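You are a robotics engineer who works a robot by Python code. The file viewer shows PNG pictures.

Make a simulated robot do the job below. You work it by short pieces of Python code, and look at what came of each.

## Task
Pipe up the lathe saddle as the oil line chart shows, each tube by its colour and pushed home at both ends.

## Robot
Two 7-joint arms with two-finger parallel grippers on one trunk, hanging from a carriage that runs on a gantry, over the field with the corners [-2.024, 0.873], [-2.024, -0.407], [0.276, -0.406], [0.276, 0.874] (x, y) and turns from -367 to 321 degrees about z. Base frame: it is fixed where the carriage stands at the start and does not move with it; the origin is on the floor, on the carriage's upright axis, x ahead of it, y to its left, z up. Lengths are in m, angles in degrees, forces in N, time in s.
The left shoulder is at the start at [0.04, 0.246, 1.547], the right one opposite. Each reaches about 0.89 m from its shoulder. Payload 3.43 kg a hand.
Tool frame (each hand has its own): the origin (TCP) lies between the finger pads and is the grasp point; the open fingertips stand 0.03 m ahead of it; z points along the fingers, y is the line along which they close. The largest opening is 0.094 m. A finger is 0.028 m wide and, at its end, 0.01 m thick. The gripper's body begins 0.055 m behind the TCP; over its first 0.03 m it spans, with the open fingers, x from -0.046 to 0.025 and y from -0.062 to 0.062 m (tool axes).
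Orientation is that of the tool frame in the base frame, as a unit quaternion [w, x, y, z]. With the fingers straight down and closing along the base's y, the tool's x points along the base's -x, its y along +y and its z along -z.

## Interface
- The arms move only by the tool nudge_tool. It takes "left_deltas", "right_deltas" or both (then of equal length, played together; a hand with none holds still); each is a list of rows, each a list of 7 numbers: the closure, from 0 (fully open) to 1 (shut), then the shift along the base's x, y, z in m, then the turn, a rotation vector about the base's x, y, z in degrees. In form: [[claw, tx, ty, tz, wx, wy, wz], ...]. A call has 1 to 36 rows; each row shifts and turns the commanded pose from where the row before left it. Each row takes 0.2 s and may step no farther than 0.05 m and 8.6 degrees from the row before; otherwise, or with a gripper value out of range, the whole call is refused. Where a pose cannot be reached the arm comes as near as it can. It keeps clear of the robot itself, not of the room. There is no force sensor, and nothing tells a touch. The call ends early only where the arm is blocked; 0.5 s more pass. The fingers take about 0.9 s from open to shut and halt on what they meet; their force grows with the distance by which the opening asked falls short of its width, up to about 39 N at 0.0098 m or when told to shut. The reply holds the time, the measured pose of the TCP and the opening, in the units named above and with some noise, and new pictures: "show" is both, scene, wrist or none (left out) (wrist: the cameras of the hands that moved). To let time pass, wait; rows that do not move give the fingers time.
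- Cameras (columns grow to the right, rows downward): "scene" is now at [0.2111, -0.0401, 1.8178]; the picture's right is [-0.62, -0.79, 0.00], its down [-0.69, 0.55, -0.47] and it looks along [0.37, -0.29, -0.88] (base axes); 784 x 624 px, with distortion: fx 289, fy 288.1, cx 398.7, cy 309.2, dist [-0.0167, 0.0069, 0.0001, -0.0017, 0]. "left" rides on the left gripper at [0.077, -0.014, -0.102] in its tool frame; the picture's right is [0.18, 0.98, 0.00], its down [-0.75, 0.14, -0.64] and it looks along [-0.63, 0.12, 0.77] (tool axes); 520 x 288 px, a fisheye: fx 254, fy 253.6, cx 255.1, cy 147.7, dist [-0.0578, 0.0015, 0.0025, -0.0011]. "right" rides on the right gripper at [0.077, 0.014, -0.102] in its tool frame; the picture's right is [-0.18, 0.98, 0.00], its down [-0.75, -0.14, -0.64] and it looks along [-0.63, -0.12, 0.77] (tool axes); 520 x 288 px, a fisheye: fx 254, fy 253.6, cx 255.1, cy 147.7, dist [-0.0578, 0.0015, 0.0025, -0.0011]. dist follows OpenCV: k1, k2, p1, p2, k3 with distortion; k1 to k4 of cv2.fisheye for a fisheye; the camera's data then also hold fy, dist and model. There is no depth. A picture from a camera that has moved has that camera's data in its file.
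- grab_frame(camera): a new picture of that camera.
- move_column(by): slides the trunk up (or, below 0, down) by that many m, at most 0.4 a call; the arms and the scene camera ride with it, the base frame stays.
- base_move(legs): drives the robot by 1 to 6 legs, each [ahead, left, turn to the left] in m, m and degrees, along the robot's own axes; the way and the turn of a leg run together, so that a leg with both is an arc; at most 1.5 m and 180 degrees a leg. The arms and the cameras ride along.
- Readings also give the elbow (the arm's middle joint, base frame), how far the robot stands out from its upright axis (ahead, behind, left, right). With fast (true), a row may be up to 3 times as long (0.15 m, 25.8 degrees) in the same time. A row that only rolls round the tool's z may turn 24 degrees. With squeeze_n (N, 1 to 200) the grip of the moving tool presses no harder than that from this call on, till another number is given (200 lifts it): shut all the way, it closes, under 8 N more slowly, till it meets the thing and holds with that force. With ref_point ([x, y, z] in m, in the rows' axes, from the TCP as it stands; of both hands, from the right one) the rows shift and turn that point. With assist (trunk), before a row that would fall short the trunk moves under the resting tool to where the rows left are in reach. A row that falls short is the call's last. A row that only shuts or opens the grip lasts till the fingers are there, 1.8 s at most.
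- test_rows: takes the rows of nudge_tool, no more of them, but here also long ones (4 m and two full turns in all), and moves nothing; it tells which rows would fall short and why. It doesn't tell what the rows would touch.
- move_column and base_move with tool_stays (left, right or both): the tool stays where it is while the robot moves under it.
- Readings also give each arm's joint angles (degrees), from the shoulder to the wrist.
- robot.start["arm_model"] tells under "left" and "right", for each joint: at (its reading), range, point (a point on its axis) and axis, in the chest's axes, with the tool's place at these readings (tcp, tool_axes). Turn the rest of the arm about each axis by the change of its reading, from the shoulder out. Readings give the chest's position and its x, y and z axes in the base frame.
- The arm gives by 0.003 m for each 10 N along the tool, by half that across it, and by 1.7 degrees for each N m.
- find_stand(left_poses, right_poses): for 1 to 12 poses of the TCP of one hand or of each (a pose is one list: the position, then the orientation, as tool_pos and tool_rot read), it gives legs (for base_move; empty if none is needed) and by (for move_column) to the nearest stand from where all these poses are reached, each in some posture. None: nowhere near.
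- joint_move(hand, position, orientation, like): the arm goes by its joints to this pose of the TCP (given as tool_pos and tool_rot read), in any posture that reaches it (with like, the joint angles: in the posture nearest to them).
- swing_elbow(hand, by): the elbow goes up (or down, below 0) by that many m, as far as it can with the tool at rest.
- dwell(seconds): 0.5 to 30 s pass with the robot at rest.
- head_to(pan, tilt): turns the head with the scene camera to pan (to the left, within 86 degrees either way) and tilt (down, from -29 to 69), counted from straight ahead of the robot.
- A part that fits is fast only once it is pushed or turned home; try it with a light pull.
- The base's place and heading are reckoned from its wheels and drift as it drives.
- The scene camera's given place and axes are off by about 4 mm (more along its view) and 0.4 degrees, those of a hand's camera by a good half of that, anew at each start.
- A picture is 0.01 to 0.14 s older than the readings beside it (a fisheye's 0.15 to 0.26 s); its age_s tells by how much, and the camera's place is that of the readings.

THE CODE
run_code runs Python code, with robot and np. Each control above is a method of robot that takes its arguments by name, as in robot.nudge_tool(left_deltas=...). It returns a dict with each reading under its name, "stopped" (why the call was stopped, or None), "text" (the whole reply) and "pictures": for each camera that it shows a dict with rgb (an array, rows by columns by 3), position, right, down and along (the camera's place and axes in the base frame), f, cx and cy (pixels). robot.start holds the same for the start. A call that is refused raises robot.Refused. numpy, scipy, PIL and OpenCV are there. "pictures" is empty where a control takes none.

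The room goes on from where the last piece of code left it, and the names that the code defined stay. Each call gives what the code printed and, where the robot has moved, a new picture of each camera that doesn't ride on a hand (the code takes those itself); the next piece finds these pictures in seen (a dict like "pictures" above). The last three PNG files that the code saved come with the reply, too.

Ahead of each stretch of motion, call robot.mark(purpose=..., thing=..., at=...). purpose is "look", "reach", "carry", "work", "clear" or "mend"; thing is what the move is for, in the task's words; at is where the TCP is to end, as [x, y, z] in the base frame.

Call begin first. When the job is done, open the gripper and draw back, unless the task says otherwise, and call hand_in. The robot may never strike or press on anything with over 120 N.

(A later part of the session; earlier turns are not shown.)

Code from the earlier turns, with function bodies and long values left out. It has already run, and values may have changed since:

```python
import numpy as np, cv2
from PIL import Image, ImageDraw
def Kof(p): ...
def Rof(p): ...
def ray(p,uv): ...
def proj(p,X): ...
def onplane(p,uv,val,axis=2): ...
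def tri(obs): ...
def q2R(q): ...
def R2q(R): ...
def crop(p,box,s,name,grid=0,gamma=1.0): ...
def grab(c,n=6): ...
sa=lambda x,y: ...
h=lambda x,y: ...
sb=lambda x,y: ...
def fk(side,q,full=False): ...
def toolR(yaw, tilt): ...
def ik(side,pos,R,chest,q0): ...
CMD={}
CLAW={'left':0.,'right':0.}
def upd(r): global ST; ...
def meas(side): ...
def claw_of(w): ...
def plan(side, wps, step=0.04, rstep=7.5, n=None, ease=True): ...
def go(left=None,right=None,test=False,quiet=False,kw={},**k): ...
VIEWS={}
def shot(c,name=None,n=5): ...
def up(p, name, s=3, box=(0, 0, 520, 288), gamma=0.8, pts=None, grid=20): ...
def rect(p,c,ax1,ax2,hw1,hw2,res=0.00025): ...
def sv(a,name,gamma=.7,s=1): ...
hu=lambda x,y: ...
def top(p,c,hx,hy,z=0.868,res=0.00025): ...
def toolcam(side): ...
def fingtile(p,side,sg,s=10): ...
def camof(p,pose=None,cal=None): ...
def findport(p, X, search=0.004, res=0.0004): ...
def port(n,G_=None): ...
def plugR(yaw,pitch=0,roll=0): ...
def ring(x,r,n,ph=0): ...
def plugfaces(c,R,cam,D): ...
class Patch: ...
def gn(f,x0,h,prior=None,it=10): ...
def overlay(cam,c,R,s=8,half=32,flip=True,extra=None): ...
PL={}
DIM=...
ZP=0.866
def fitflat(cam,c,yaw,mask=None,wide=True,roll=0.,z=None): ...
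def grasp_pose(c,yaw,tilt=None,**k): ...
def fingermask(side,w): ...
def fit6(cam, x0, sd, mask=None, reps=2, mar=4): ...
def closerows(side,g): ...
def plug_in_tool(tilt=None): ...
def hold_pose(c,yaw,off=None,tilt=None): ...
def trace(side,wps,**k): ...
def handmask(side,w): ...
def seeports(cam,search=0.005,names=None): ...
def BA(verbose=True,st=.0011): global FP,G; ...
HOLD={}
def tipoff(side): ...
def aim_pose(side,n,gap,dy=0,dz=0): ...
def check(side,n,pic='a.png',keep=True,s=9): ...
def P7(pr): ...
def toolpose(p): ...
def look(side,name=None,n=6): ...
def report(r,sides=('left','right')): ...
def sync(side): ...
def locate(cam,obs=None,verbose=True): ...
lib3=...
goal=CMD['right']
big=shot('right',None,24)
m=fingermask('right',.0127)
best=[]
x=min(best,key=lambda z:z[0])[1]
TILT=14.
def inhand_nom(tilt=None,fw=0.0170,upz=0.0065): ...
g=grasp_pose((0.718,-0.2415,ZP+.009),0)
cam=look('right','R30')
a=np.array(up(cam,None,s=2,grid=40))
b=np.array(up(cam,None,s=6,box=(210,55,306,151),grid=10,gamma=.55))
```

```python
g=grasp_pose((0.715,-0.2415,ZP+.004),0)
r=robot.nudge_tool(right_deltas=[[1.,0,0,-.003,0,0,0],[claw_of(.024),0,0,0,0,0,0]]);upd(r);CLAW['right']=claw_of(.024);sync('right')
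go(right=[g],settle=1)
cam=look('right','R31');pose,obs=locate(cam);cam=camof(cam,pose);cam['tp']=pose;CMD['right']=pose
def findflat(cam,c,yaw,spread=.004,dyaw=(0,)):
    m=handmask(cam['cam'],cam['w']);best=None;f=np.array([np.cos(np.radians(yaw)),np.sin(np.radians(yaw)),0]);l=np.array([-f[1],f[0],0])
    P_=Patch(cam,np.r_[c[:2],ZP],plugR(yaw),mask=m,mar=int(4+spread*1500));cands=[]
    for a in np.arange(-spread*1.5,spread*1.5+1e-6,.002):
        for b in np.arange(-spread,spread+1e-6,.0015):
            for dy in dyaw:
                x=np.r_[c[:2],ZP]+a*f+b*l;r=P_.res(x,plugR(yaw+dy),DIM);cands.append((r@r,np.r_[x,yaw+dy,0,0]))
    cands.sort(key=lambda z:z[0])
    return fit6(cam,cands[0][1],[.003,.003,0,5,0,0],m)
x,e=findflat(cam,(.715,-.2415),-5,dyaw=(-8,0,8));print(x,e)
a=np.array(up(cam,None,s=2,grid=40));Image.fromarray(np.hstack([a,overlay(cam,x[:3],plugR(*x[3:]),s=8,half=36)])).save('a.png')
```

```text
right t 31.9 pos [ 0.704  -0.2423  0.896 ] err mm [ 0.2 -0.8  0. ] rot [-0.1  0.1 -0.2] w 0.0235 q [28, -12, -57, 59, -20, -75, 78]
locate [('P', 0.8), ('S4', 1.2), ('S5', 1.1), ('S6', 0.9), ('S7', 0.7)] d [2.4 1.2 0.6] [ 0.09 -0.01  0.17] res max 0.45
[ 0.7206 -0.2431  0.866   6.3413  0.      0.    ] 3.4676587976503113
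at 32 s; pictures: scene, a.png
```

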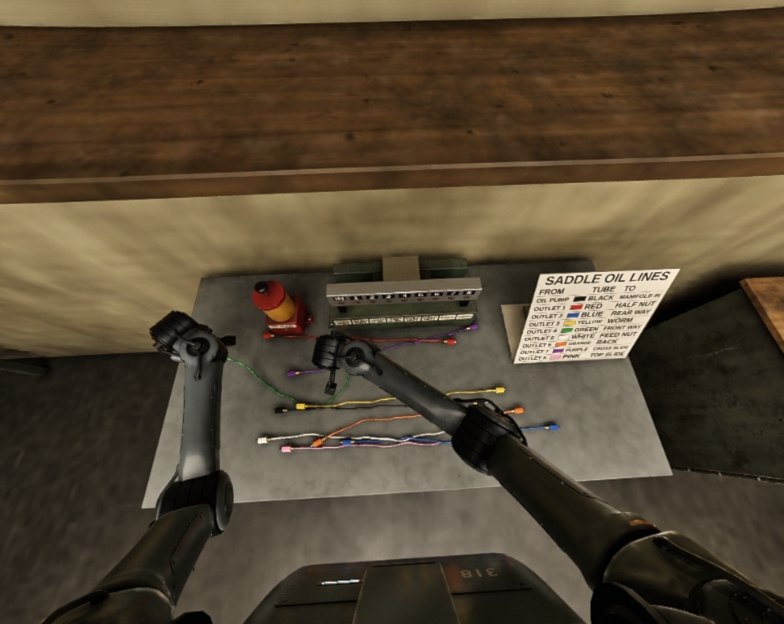

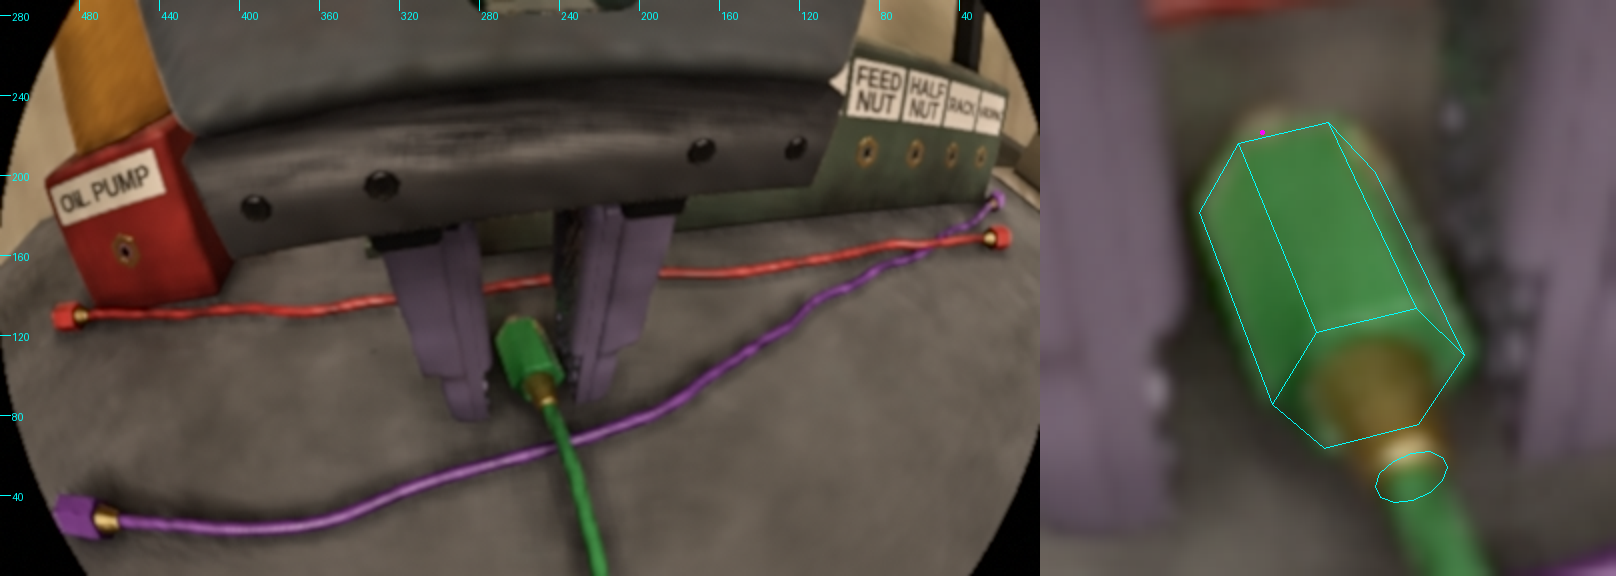

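```python
m=handmask('right',cam['w']);tiles=[]
for sd in([.003,.003,0,5,5,5],[.005,.003,.004,5,5,5]):
    y,e=fit6(cam,x,sd,m,reps=3);print(y,e);tiles.append(overlay(cam,y[:3],plugR(*y[3:]),s=8,half=32))
# size check on several close views
for v,xx in(('R31',x),('R6',PL['now','right']),('R5',PL['gR','R5']),('L4',PL['gL','L4'])):
    c=camof(VIEWS[v]);mm=handmask(c['cam'],c['w']);xx,_=fit6(c,xx,[.003,.003,0,3,0,0],mm);P_=Patch(c,xx[:3],plugR(*xx[3:]),mask=mm)
    y,e=gn(lambda y:P_.res(np.r_[y[:2],ZP],plugR(y[2]),np.r_[y[3:8],DIM[5:]]),np.r_[xx[[0,1,3]],DIM[:5]],[.0003,.0003,1,.0003,.0005,.0005,.0003,.0003]);print(v,y[:3],np.round(y[3:]*1000,2),e)
tiles.append(np.array(up(cam,None,s=8,box=(222,70,286,134),grid=10,gamma=.6)))
Image.fromarray(np.hstack(tiles)).save('a.png')
```

```text
[ 0.7204 -0.243   0.866   7.2908  3.3232  3.2388] 3.1677047150538753
[ 0.7188 -0.2429  0.8675  6.8207  2.3425  3.286 ] 3.167771120857572
R31 [ 0.7171 -0.2443  6.2359] [ 7.48 23.2   7.7   4.72  2.54] 2.965340057313646
R6 [  0.6763  -0.6608 -97.4916] [ 7.75 22.21  8.86  4.86  3.14] 1.0709551545149956
R5 [  0.6769  -0.6608 -96.4766] [ 7.68 22.15  9.85  4.79  2.54] 1.108482399704538
L4 [ 0.7343 -0.1085 83.7555] [ 7.91 22.7  10.12  5.35  2.97] 1.626835056661106
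at 32 s; pictures: a.png
```

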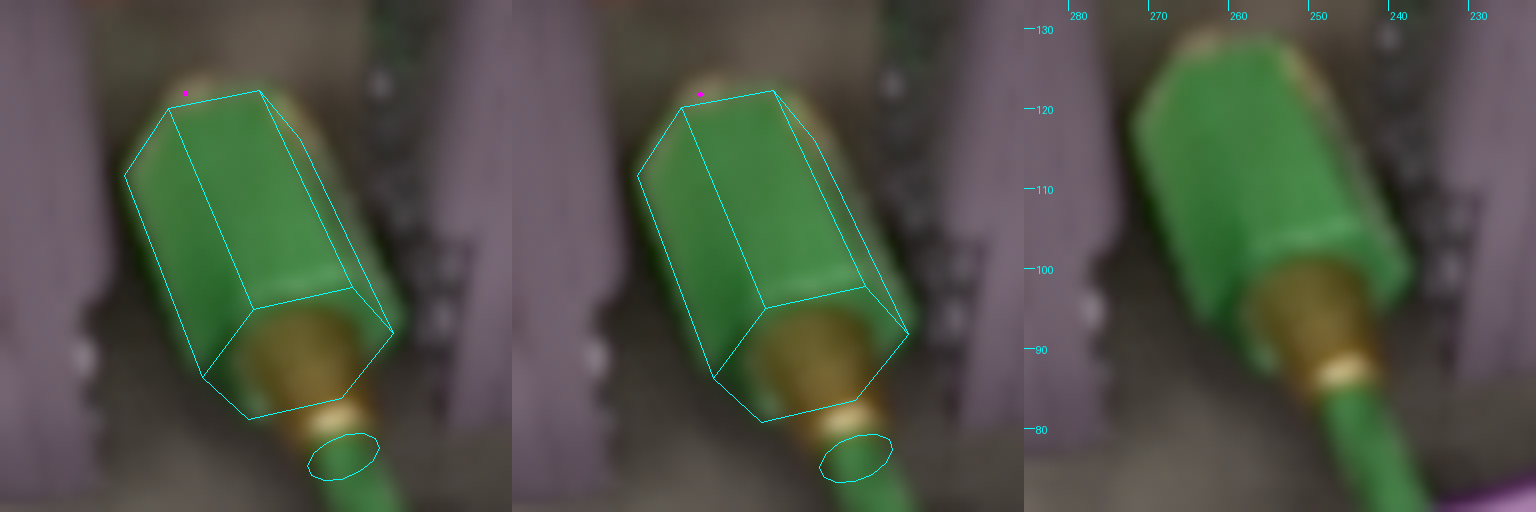

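```python
ZP=0.8662
items=[('R31',x),('R6',PL['now','right']),('R5',PL['gR','R5']),('L4',PL['gL','L4']),('L4',PL['pL','L4']),('R5',PL['kR','R5']),('R5',PL['yR','R5']),('L3',PL['rR','L3']),('R4',PL['pR','R4']),('L6',np.r_[.7359,-.1061,.866,84,0,0]),('R31',np.r_[.663,-.093,.866,85,0,0])]
DIM=np.array([.0078,.0223,.0085,.0049,.003,.008,.002]);X=[np.array(b_) for a_,b_ in items]
for rep in range(2):
    Ps=[]
    for i,(v,_) in enumerate(items):
        c=camof(VIEWS[v]);mm=handmask(c['cam'],c['w']) if i<10 else None;X[i],_=fit6(c,X[i],[.003,.003,0,3,0,0],mm);Ps.append(Patch(c,X[i][:3],plugR(*X[i][3:]),mask=mm))
    DIM,e=gn(lambda d:np.concatenate([P_.res(xx[:3],plugR(*xx[3:]),d) for P_,xx in zip(Ps,X)]),DIM,[.0003,.0005,.0005,.0003,.0003,.0007,.0003],it=5);print(np.round(DIM*1000,2),e)
tl=[overlay(camof(VIEWS[v]),xx[:3],plugR(*xx[3:]),s=5,half=32) for (v,_),xx in zip(items,X)]
Image.fromarray(np.vstack([np.hstack(tl[:5]),np.hstack(tl[5:9]+tl[10:])])).save('a.png');print(X[0])
```

```text
[ 7.79 22.3   9.56  4.96  2.65  8.24  1.79] 1.759523121798513
[ 7.78 22.3   9.72  4.96  2.68  8.25  1.85] 1.770442422229717
[ 0.7173 -0.2445  0.866   5.7697  0.      0.    ]
at 32 s; pictures: a.png
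```

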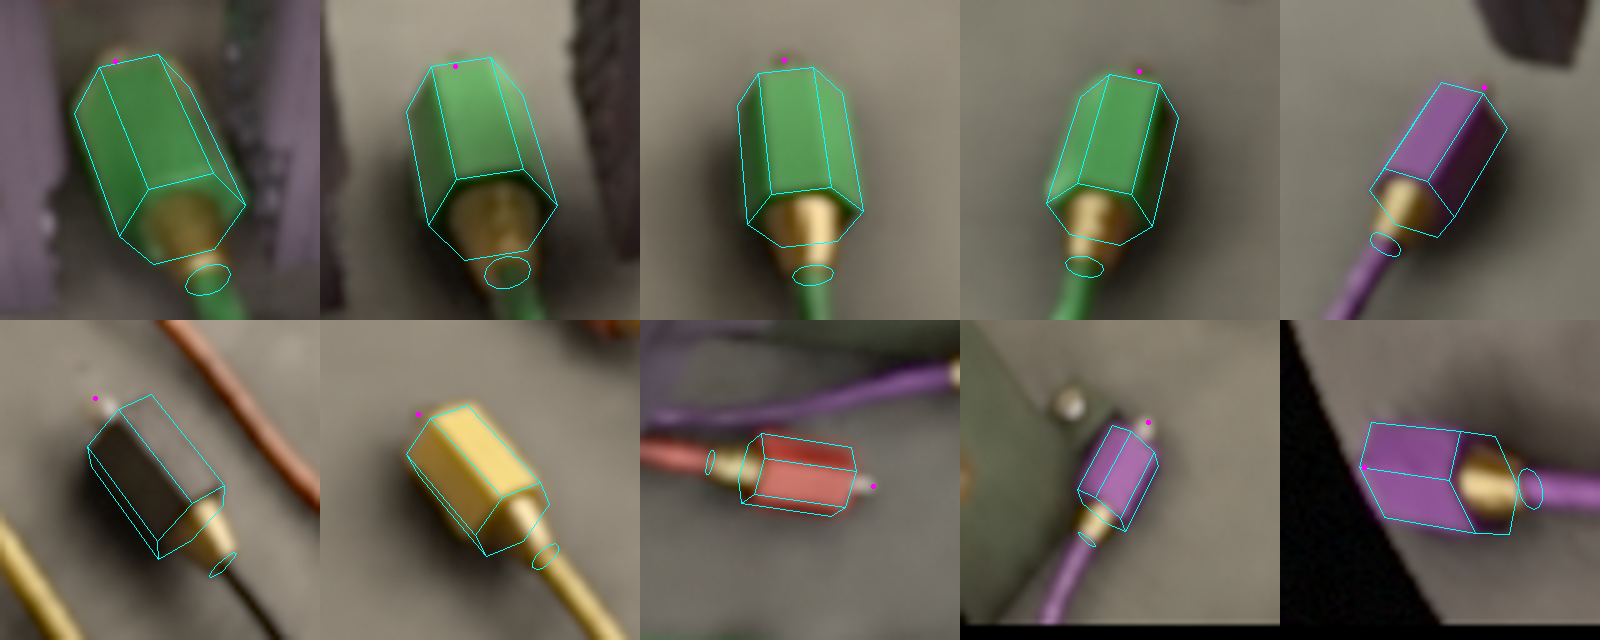

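```python
DIM=np.array([.0078,.0223,.0095,.00495,.0027,.0081,.0019])
def inhand_nom(tilt=None,fw=0.0172,upz=0.007):
    a=np.radians(TILT if tilt is None else tilt);f=np.array([-np.cos(a),0,np.sin(a)]);u=np.array([-np.sin(a),0,-np.cos(a)])
    return np.array([0.0135,0,0.0301])+fw*f+upz*u
x,e=fit6(cam,x,[.003,.003,0,3,0,0],handmask('right',cam['w']));print(x)
g=grasp_pose(np.r_[x[:2],ZP-.001],x[3]-1)
rows,end,_=plan('right',[g],n=2);r=robot.nudge_tool(right_deltas=rows+[[1.,0,0,0,0,0,0]]*2);upd(r);CMD['right']=end;CLAW['right']=1.;report(r,['right']);goal=end
cam=look('right','R32',10);pose,obs=locate(cam);cam=camof(cam,pose);cam['tp']=pose;VIEWS['R32']['tp']=pose;t,R=pose
print('corner z',(t+R@[.0135,0,.0301])[2],'goal',(goal[0]+goal[1]@[.0135,0,.0301])[2])
Image.fromarray(np.hstack([overlay(cam,t+R@inhand_nom(),R@plug_in_tool(),s=10,half=35),np.array(up(cam,None,s=10,box=(222,70,292,140),grid=5,gamma=.55))])).save('a.png')
```

```text
[ 0.7206 -0.2433  0.866   5.7499  0.      0.    ]
right t 33.4 pos [ 0.709  -0.2447  0.893 ] err mm [-0.2 -0.5  2.3] rot [ 0.   0.2 -0.4] w 0.0145 q [28, -11, -57, 59, -23, -73, 75]
locate [('P', 0.8), ('S4', 1.1), ('S5', 1.1), ('S6', 0.9)] d [-0.2 -0.2 -0.6] [ 0.19  0.01 -0.05] res max 0.32
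corner z 0.8601181438050852 goal 0.8582
at 33 s; pictures: scene, a.png
```

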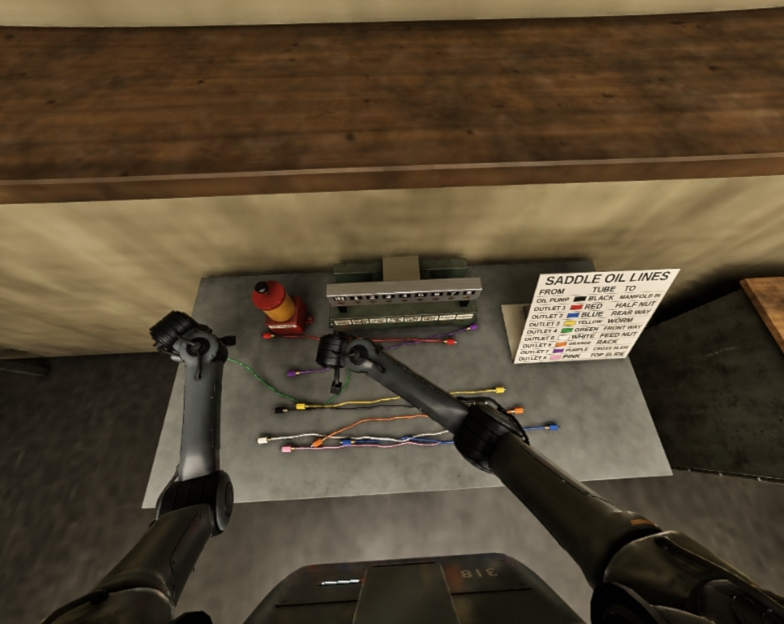

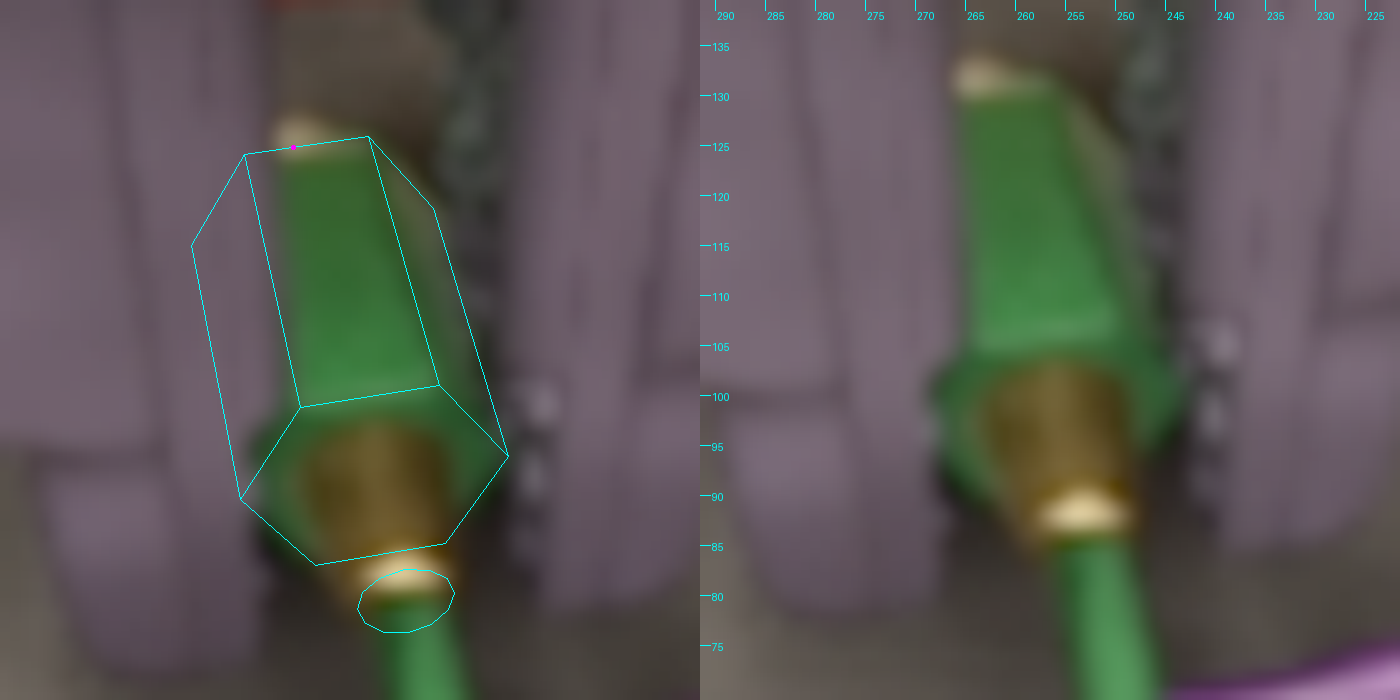

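```python
ZP=0.867;HOLD['right']=(inhand_nom(),plug_in_tool());CMD['right']=goal
robot.mark(purpose='carry',thing='green tube to FRONT WAY',at=list(map(float,aim_pose('right','S0',.004)[0])))
a=aim_pose('right','S0',.035,dz=-.008);a2=aim_pose('right','S0',.014);b=aim_pose('right','S0',.004)
go(right=[a,a2,b],step=.014,settle=2);goal=CMD['right']
cam,e=check('right','S0',keep=False)
```

```text
right t 34.9 pos [ 0.7512 -0.2432  0.9254] err mm [-1.  -1.8  1.1] rot [ 0.1 -0.2 -0. ] w 0.0145 q [32, -14, -52, 54, -22, -76, 74]
locate [('P', 0.8), ('S2', 1.6), ('S3', 1.4), ('S4', 1.1), ('S5', 0.9)] d [-1.3 -0.6 -0.9] [ 0.01  0.01 -0.06] res max 0.16
R27 tip-port mm [-6.3 -2.1  0.2] axis yaw/pitch [0.  0.2] w 0.0145
at 35 s; pictures: scene, a.png
```

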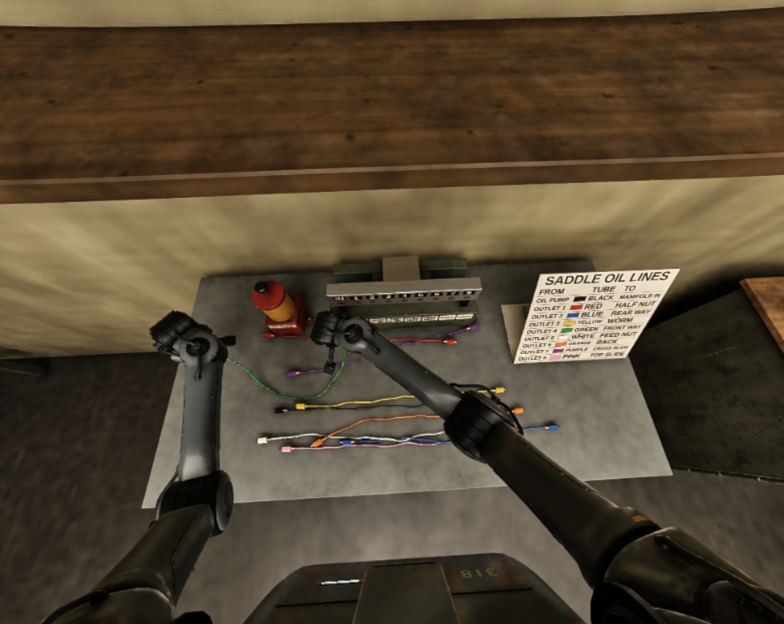

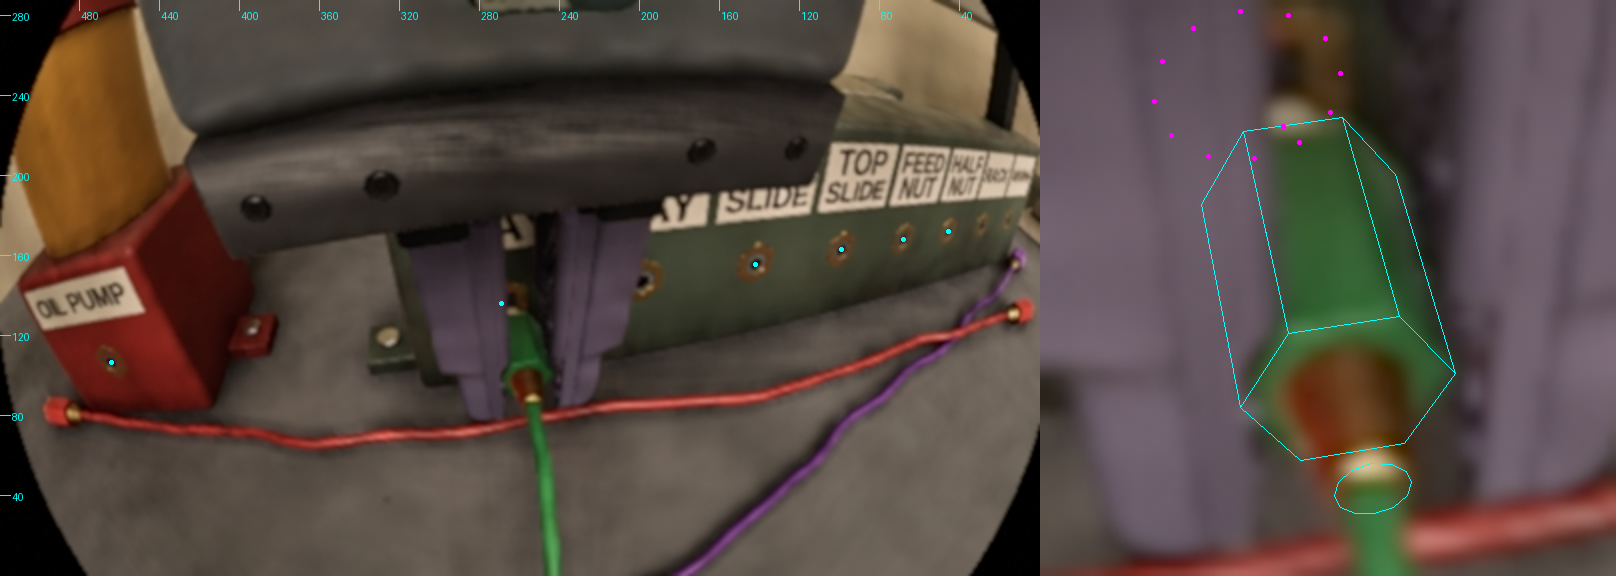

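```python
HOLD['right']=(inhand_nom()+[0,-.0002,0],plug_in_tool())
go(right=[aim_pose('right','S0',.0012)],step=.003,settle=2);goal=CMD['right']
cam,e=check('right','S0',keep=False)
```

```text
right t 36.0 pos [ 0.7545 -0.2414  0.9258] err mm [-0.5 -0.2  1.5] rot [-0.1  0.3 -0.2] w 0.0145 q [33, -16, -51, 52, -22, -75, 73]
locate [('P', 0.8), ('S2', 1.5), ('S3', 1.3), ('S4', 1.1), ('S5', 0.9)] d [ 0.4 -0.3  0.1] [ 0.1 -0.  -0.1] res max 0.49
R28 tip-port mm [-1.5 -0.2  0.8] axis yaw/pitch [-0.1 -0.3] w 0.0145
at 36 s; pictures: scene, a.png
```

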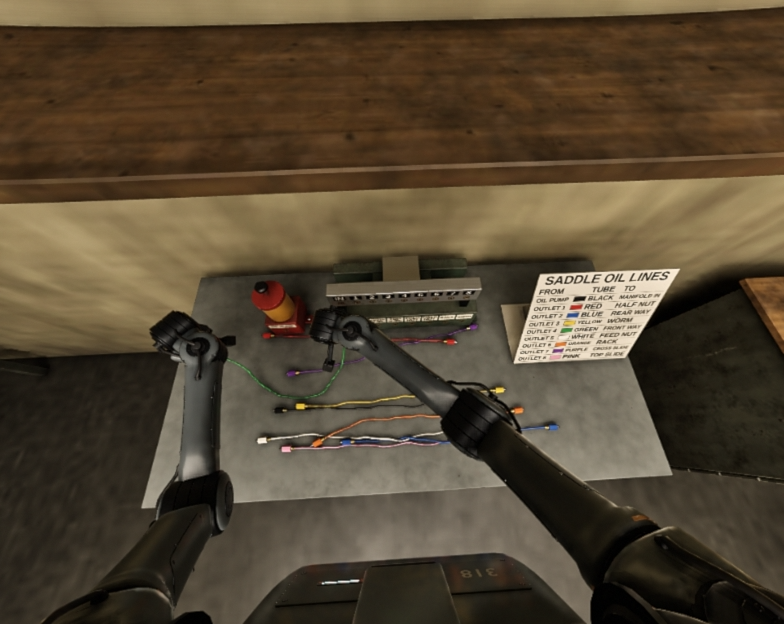

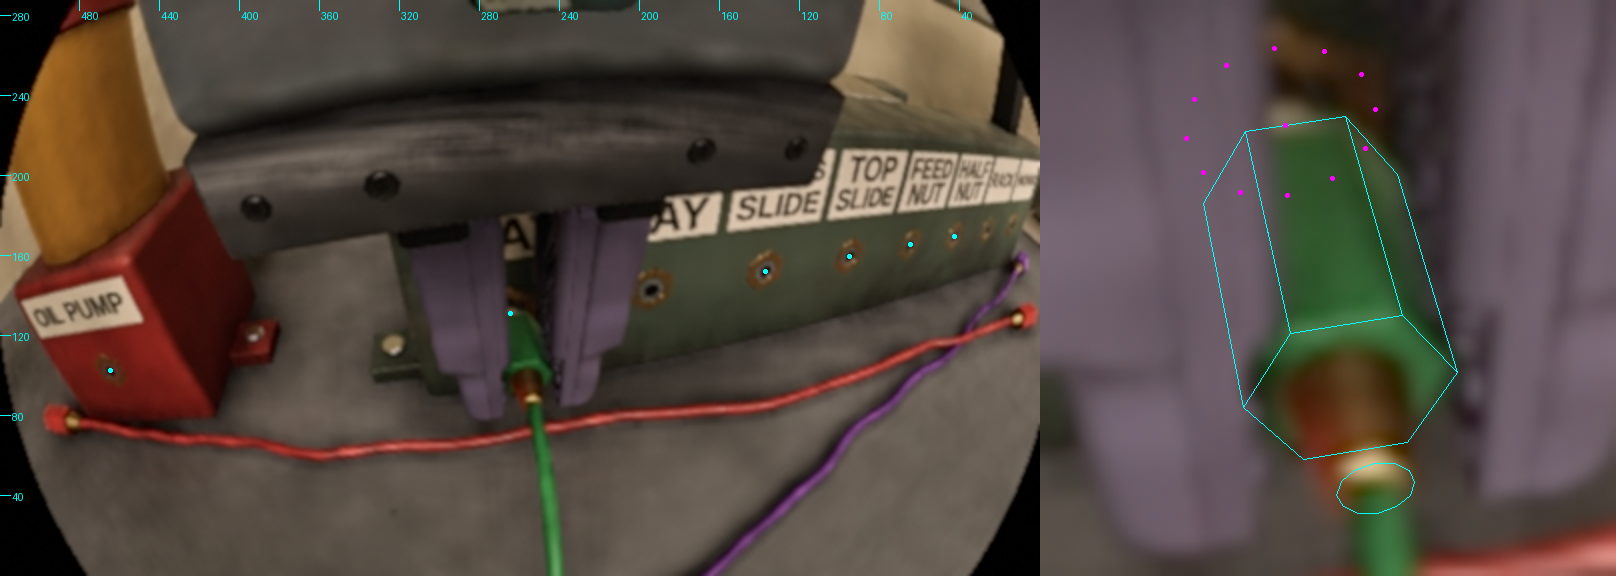

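```python
robot.mark(purpose='work',thing='green tube into FRONT WAY',at=list(map(float,aim_pose('right','S0',-.008)[0])))
go(right=[aim_pose('right','S0',.0005),aim_pose('right','S0',-.003)],step=.0015,settle=2,ease=False);goal=CMD['right']
cam,e=check('right','S0',keep=False)
```

```text
right t 37.3 pos [ 0.7563 -0.2415  0.925 ] err mm [-2.9 -0.3  0.7] rot [-0.4 -0.4  0.3] w 0.0145 q [34, -16, -51, 52, -21, -74, 73]
locate [('P', 0.8), ('S2', 1.6), ('S3', 1.5), ('S4', 1.2), ('S5', 1.0)] d [ 0.3  0.2 -0.1] [ 0.06 -0.   -0.1 ] res max 0.27
R29 tip-port mm [ 1.1 -0.3  0.8] axis yaw/pitch [0.3 0.3] w 0.0145
at 37 s; pictures: scene, a.png
```

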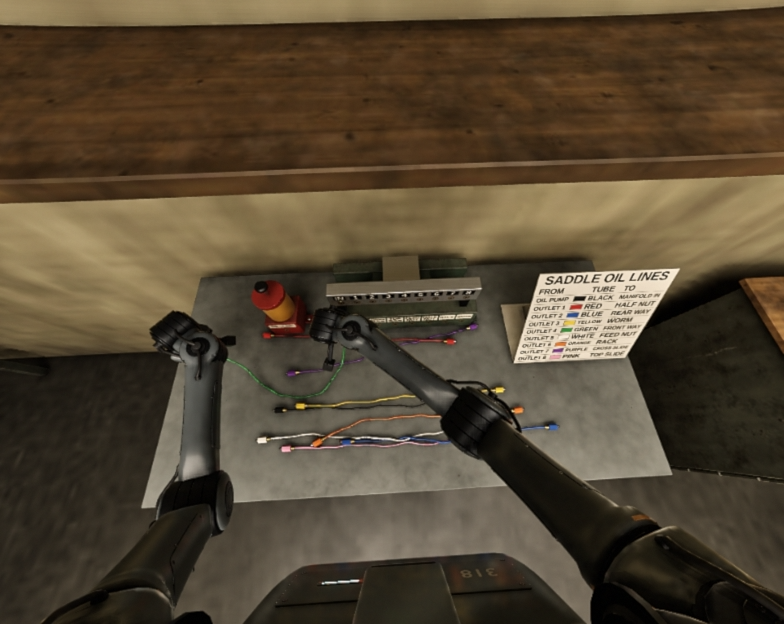

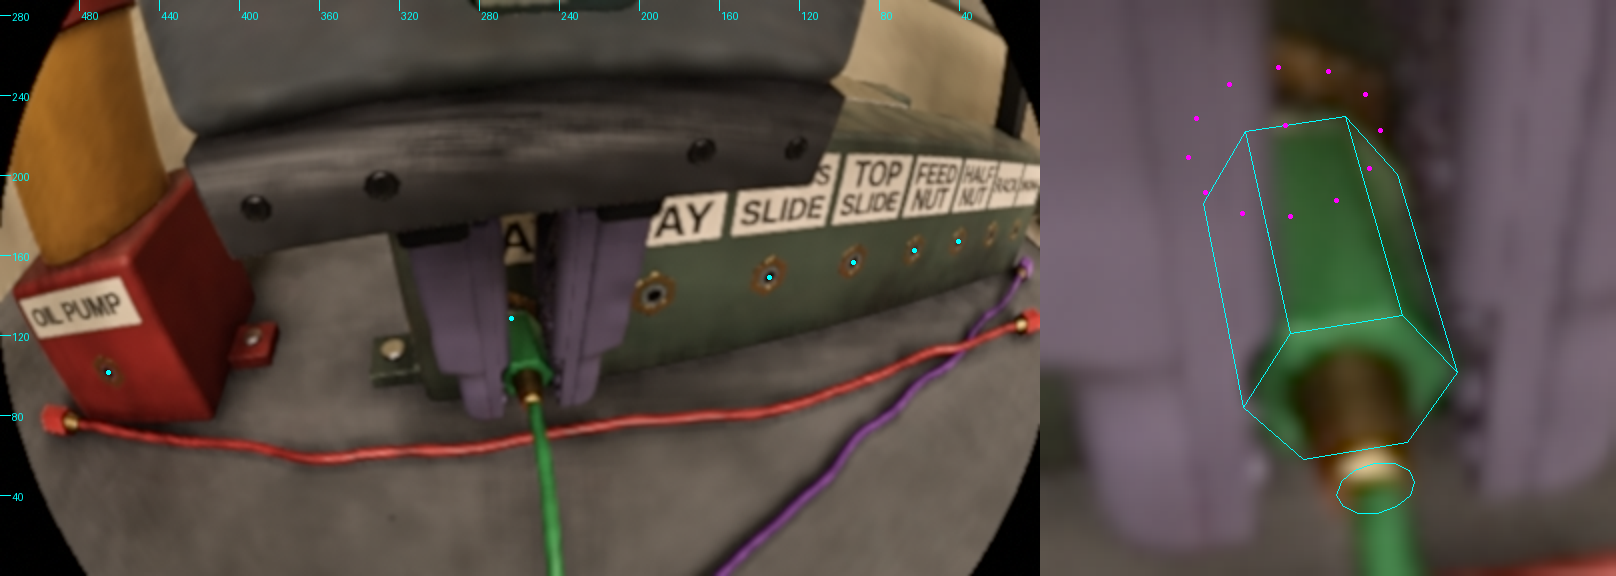

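```python
go(right=[aim_pose('right','S0',-.0042)],step=.0015,settle=2,ease=False);goal=CMD['right']
cam,e=check('right','S0',keep=False)
```

```text
right t 38.4 pos [ 0.7596 -0.2403  0.9265] err mm [-0.8  0.9  2.2] rot [ 0.1  0.3 -0.3] w 0.0145 q [34, -16, -50, 51, -22, -74, 73]
locate [('P', 0.8), ('S2', 1.4), ('S3', 1.3), ('S4', 1.1), ('S5', 1.0)] d [-0.  -0.2 -0.8] [ 0.1   0.   -0.02] res max 0.28
R30 tip-port mm [ 3.2 -0.2  0.7] axis yaw/pitch [-0.1 -0.3] w 0.0145
at 38 s; pictures: scene, a.png
```

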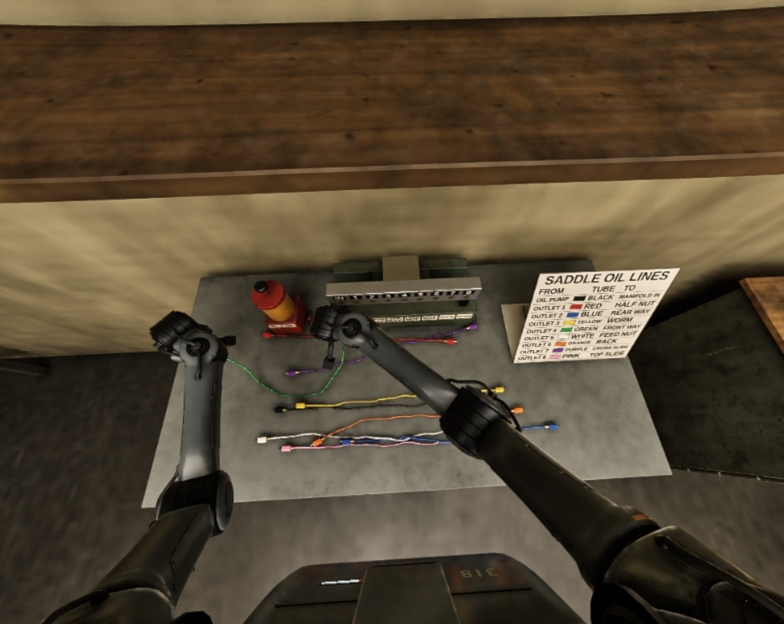

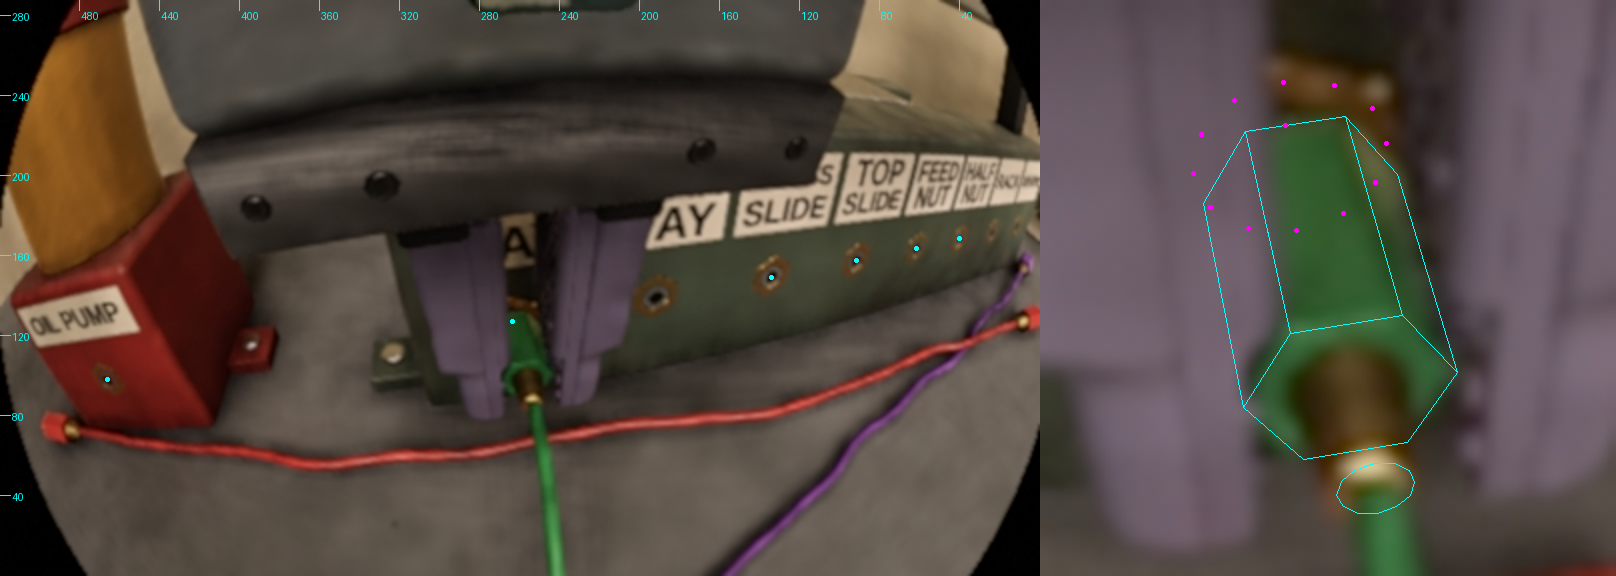

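```python
def nudge(side,d,n=3,settle=2,claw=None):
    c=CLAW[side] if claw is None else claw
    rows=[[c,*[float(v)/n for v in d],0,0,0]]*n+[[c,0,0,0,0,0,0]]*settle
    r=robot.nudge_tool(**{side+'_deltas':rows});upd(r);CLAW[side]=c;CMD[side]=(CMD[side][0]+d,CMD[side][1])
    if r['stopped'] or 'out of reach' in r['text']: print(r['text'])
    return r
nudge('right',np.array([.0045,0,.0012]))
cam,e=check('right','S0',keep=False)
```

```text
locate [('P', 0.7), ('S2', 1.6), ('S3', 1.4), ('S4', 1.2)] d [-0.4 -0.6 -0.4] [ 0.12  0.   -0.06] res max 0.34
R31 tip-port mm [ 7.2 -0.2  0.6] axis yaw/pitch [-0.1 -0.4] w 0.0145
at 40 s; pictures: scene, a.png
```

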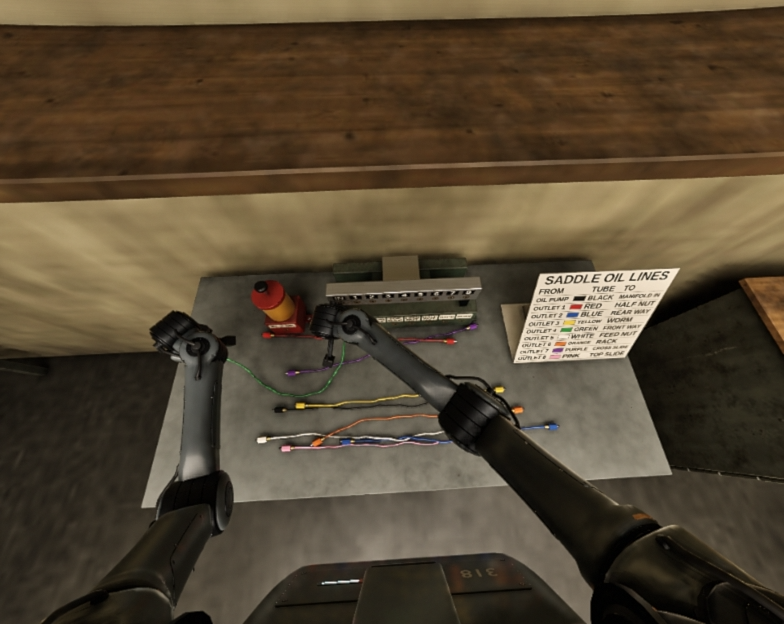

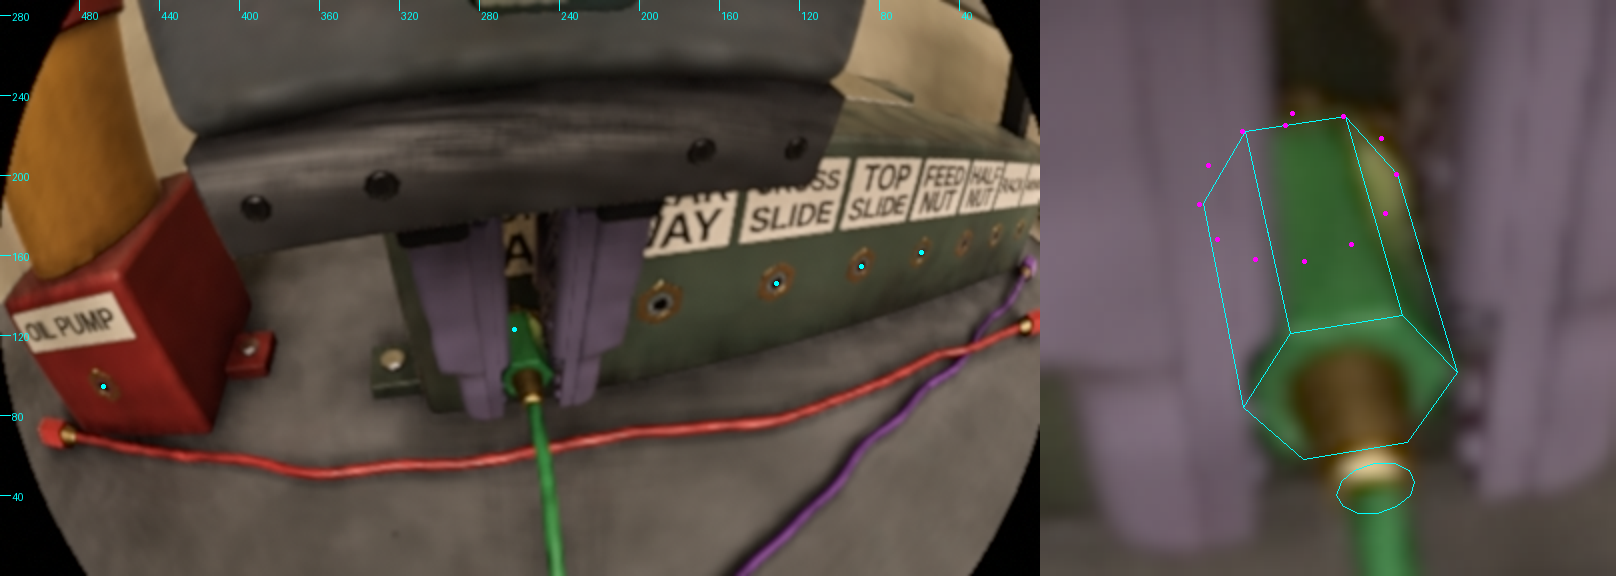

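```python
nudge('right',np.array([.003,0,.001]),n=2)
cam,e=check('right','S0',keep=False)
```

```text
locate [('P', 0.8), ('S2', 1.5), ('S3', 1.4), ('S4', 1.0)] d [ 0.2 -0.5 -0.5] [0.   0.   0.01] res max 0.19
R32 tip-port mm [ 7.9 -0.2  0.5] axis yaw/pitch [-0.1 -0.9] w 0.0145
at 40 s; pictures: scene, a.png
```

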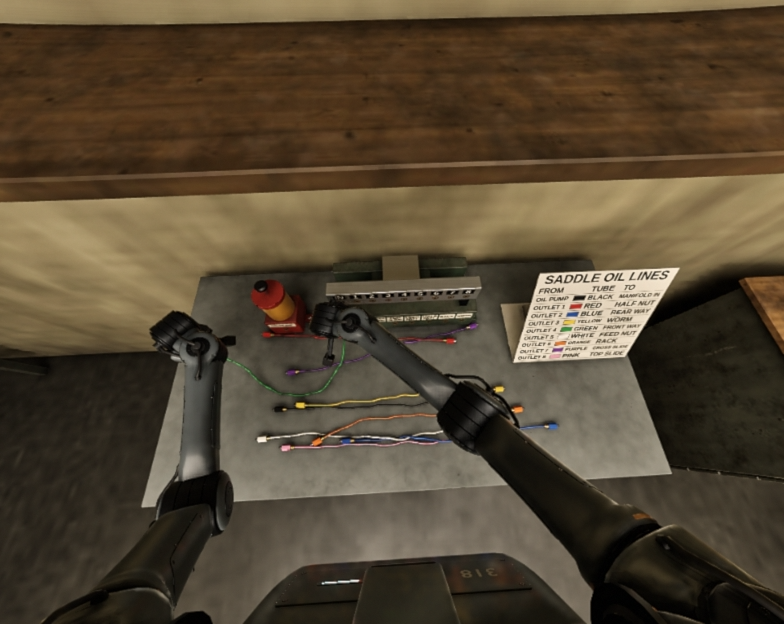

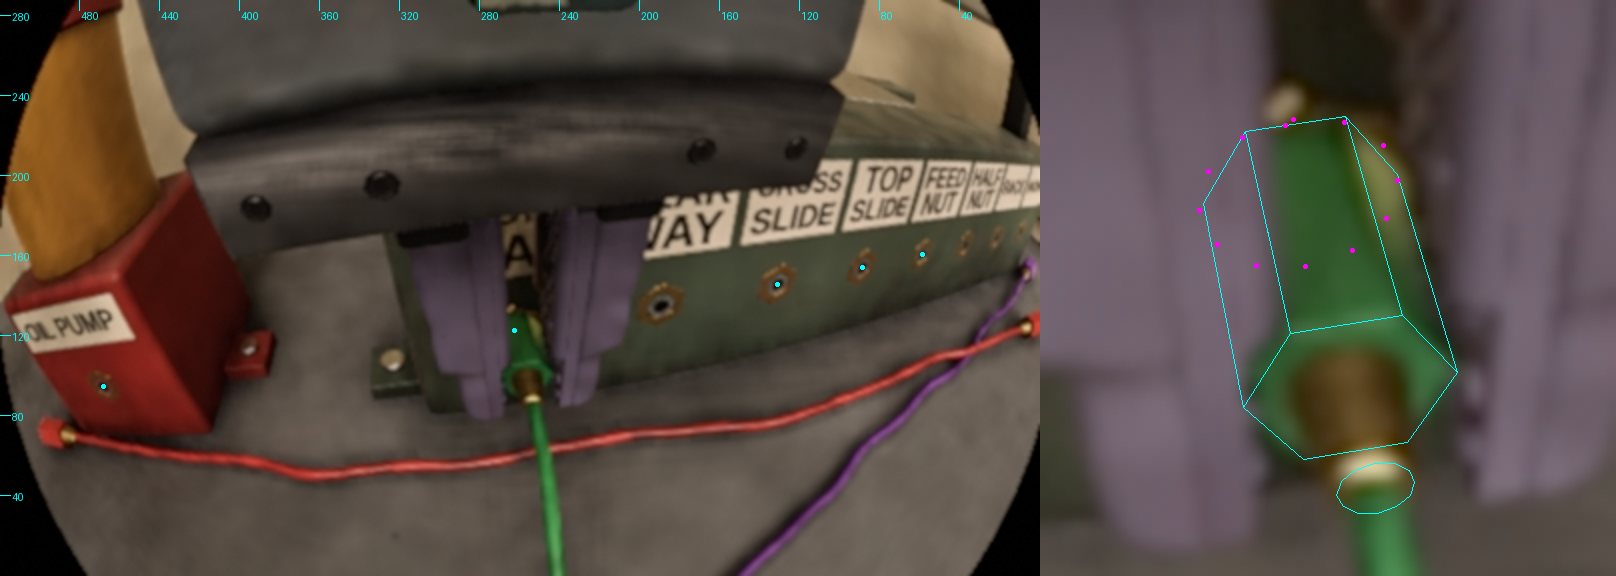

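```python
nudge('right',np.array([-.0095,0,-.0018]),n=3)
cam,e=check('right','S0',keep=False)
```

```text
locate [('P', 0.8), ('S2', 1.5), ('S3', 1.5), ('S4', 1.2)] d [ 0.5 -0.1  0.1] [-0.   -0.   -0.03] res max 0.3
R33 tip-port mm [ 7.9 -0.2  0.7] axis yaw/pitch [-0.1  0.1] w 0.0145
at 42 s; pictures: scene, a.png
```

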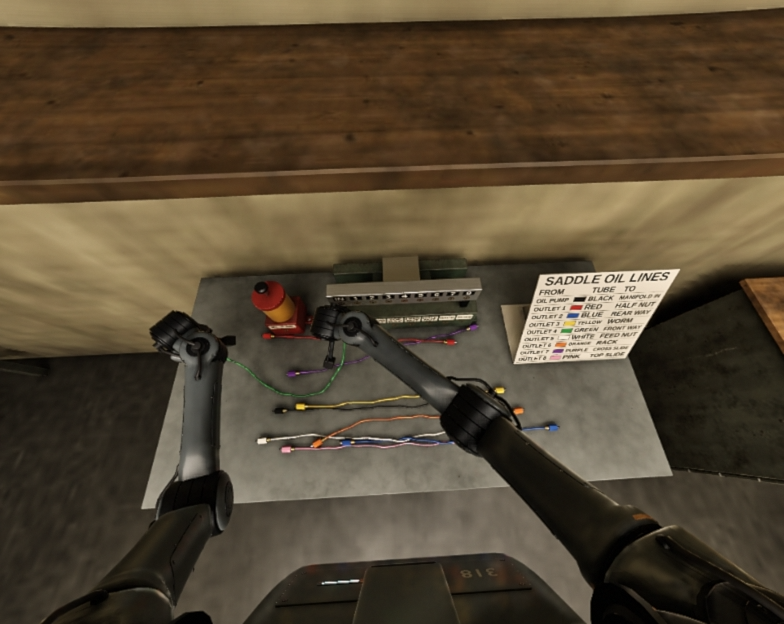

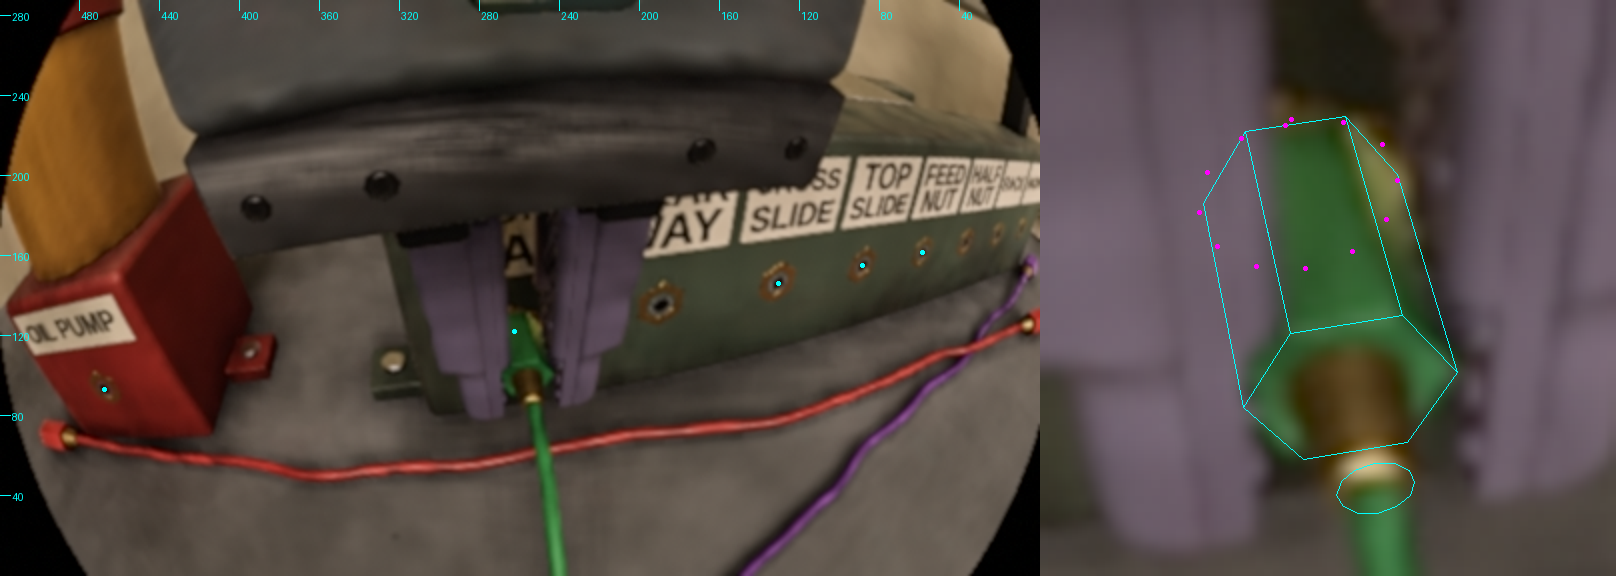

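```python
nudge('right',np.array([-.003,0,-.0005]),n=1)
cam,e=check('right','S0',keep=False)
```

```text
locate [('P', 0.7), ('S2', 1.5), ('S3', 1.4), ('S4', 1.0)] d [ 0.3 -0.8 -0.8] [ 0.09  0.   -0.07] res max 0.28
R34 tip-port mm [ 7.7 -0.1  0.7] axis yaw/pitch [-0.2  0.5] w 0.0145
at 42 s; pictures: scene, a.png
```

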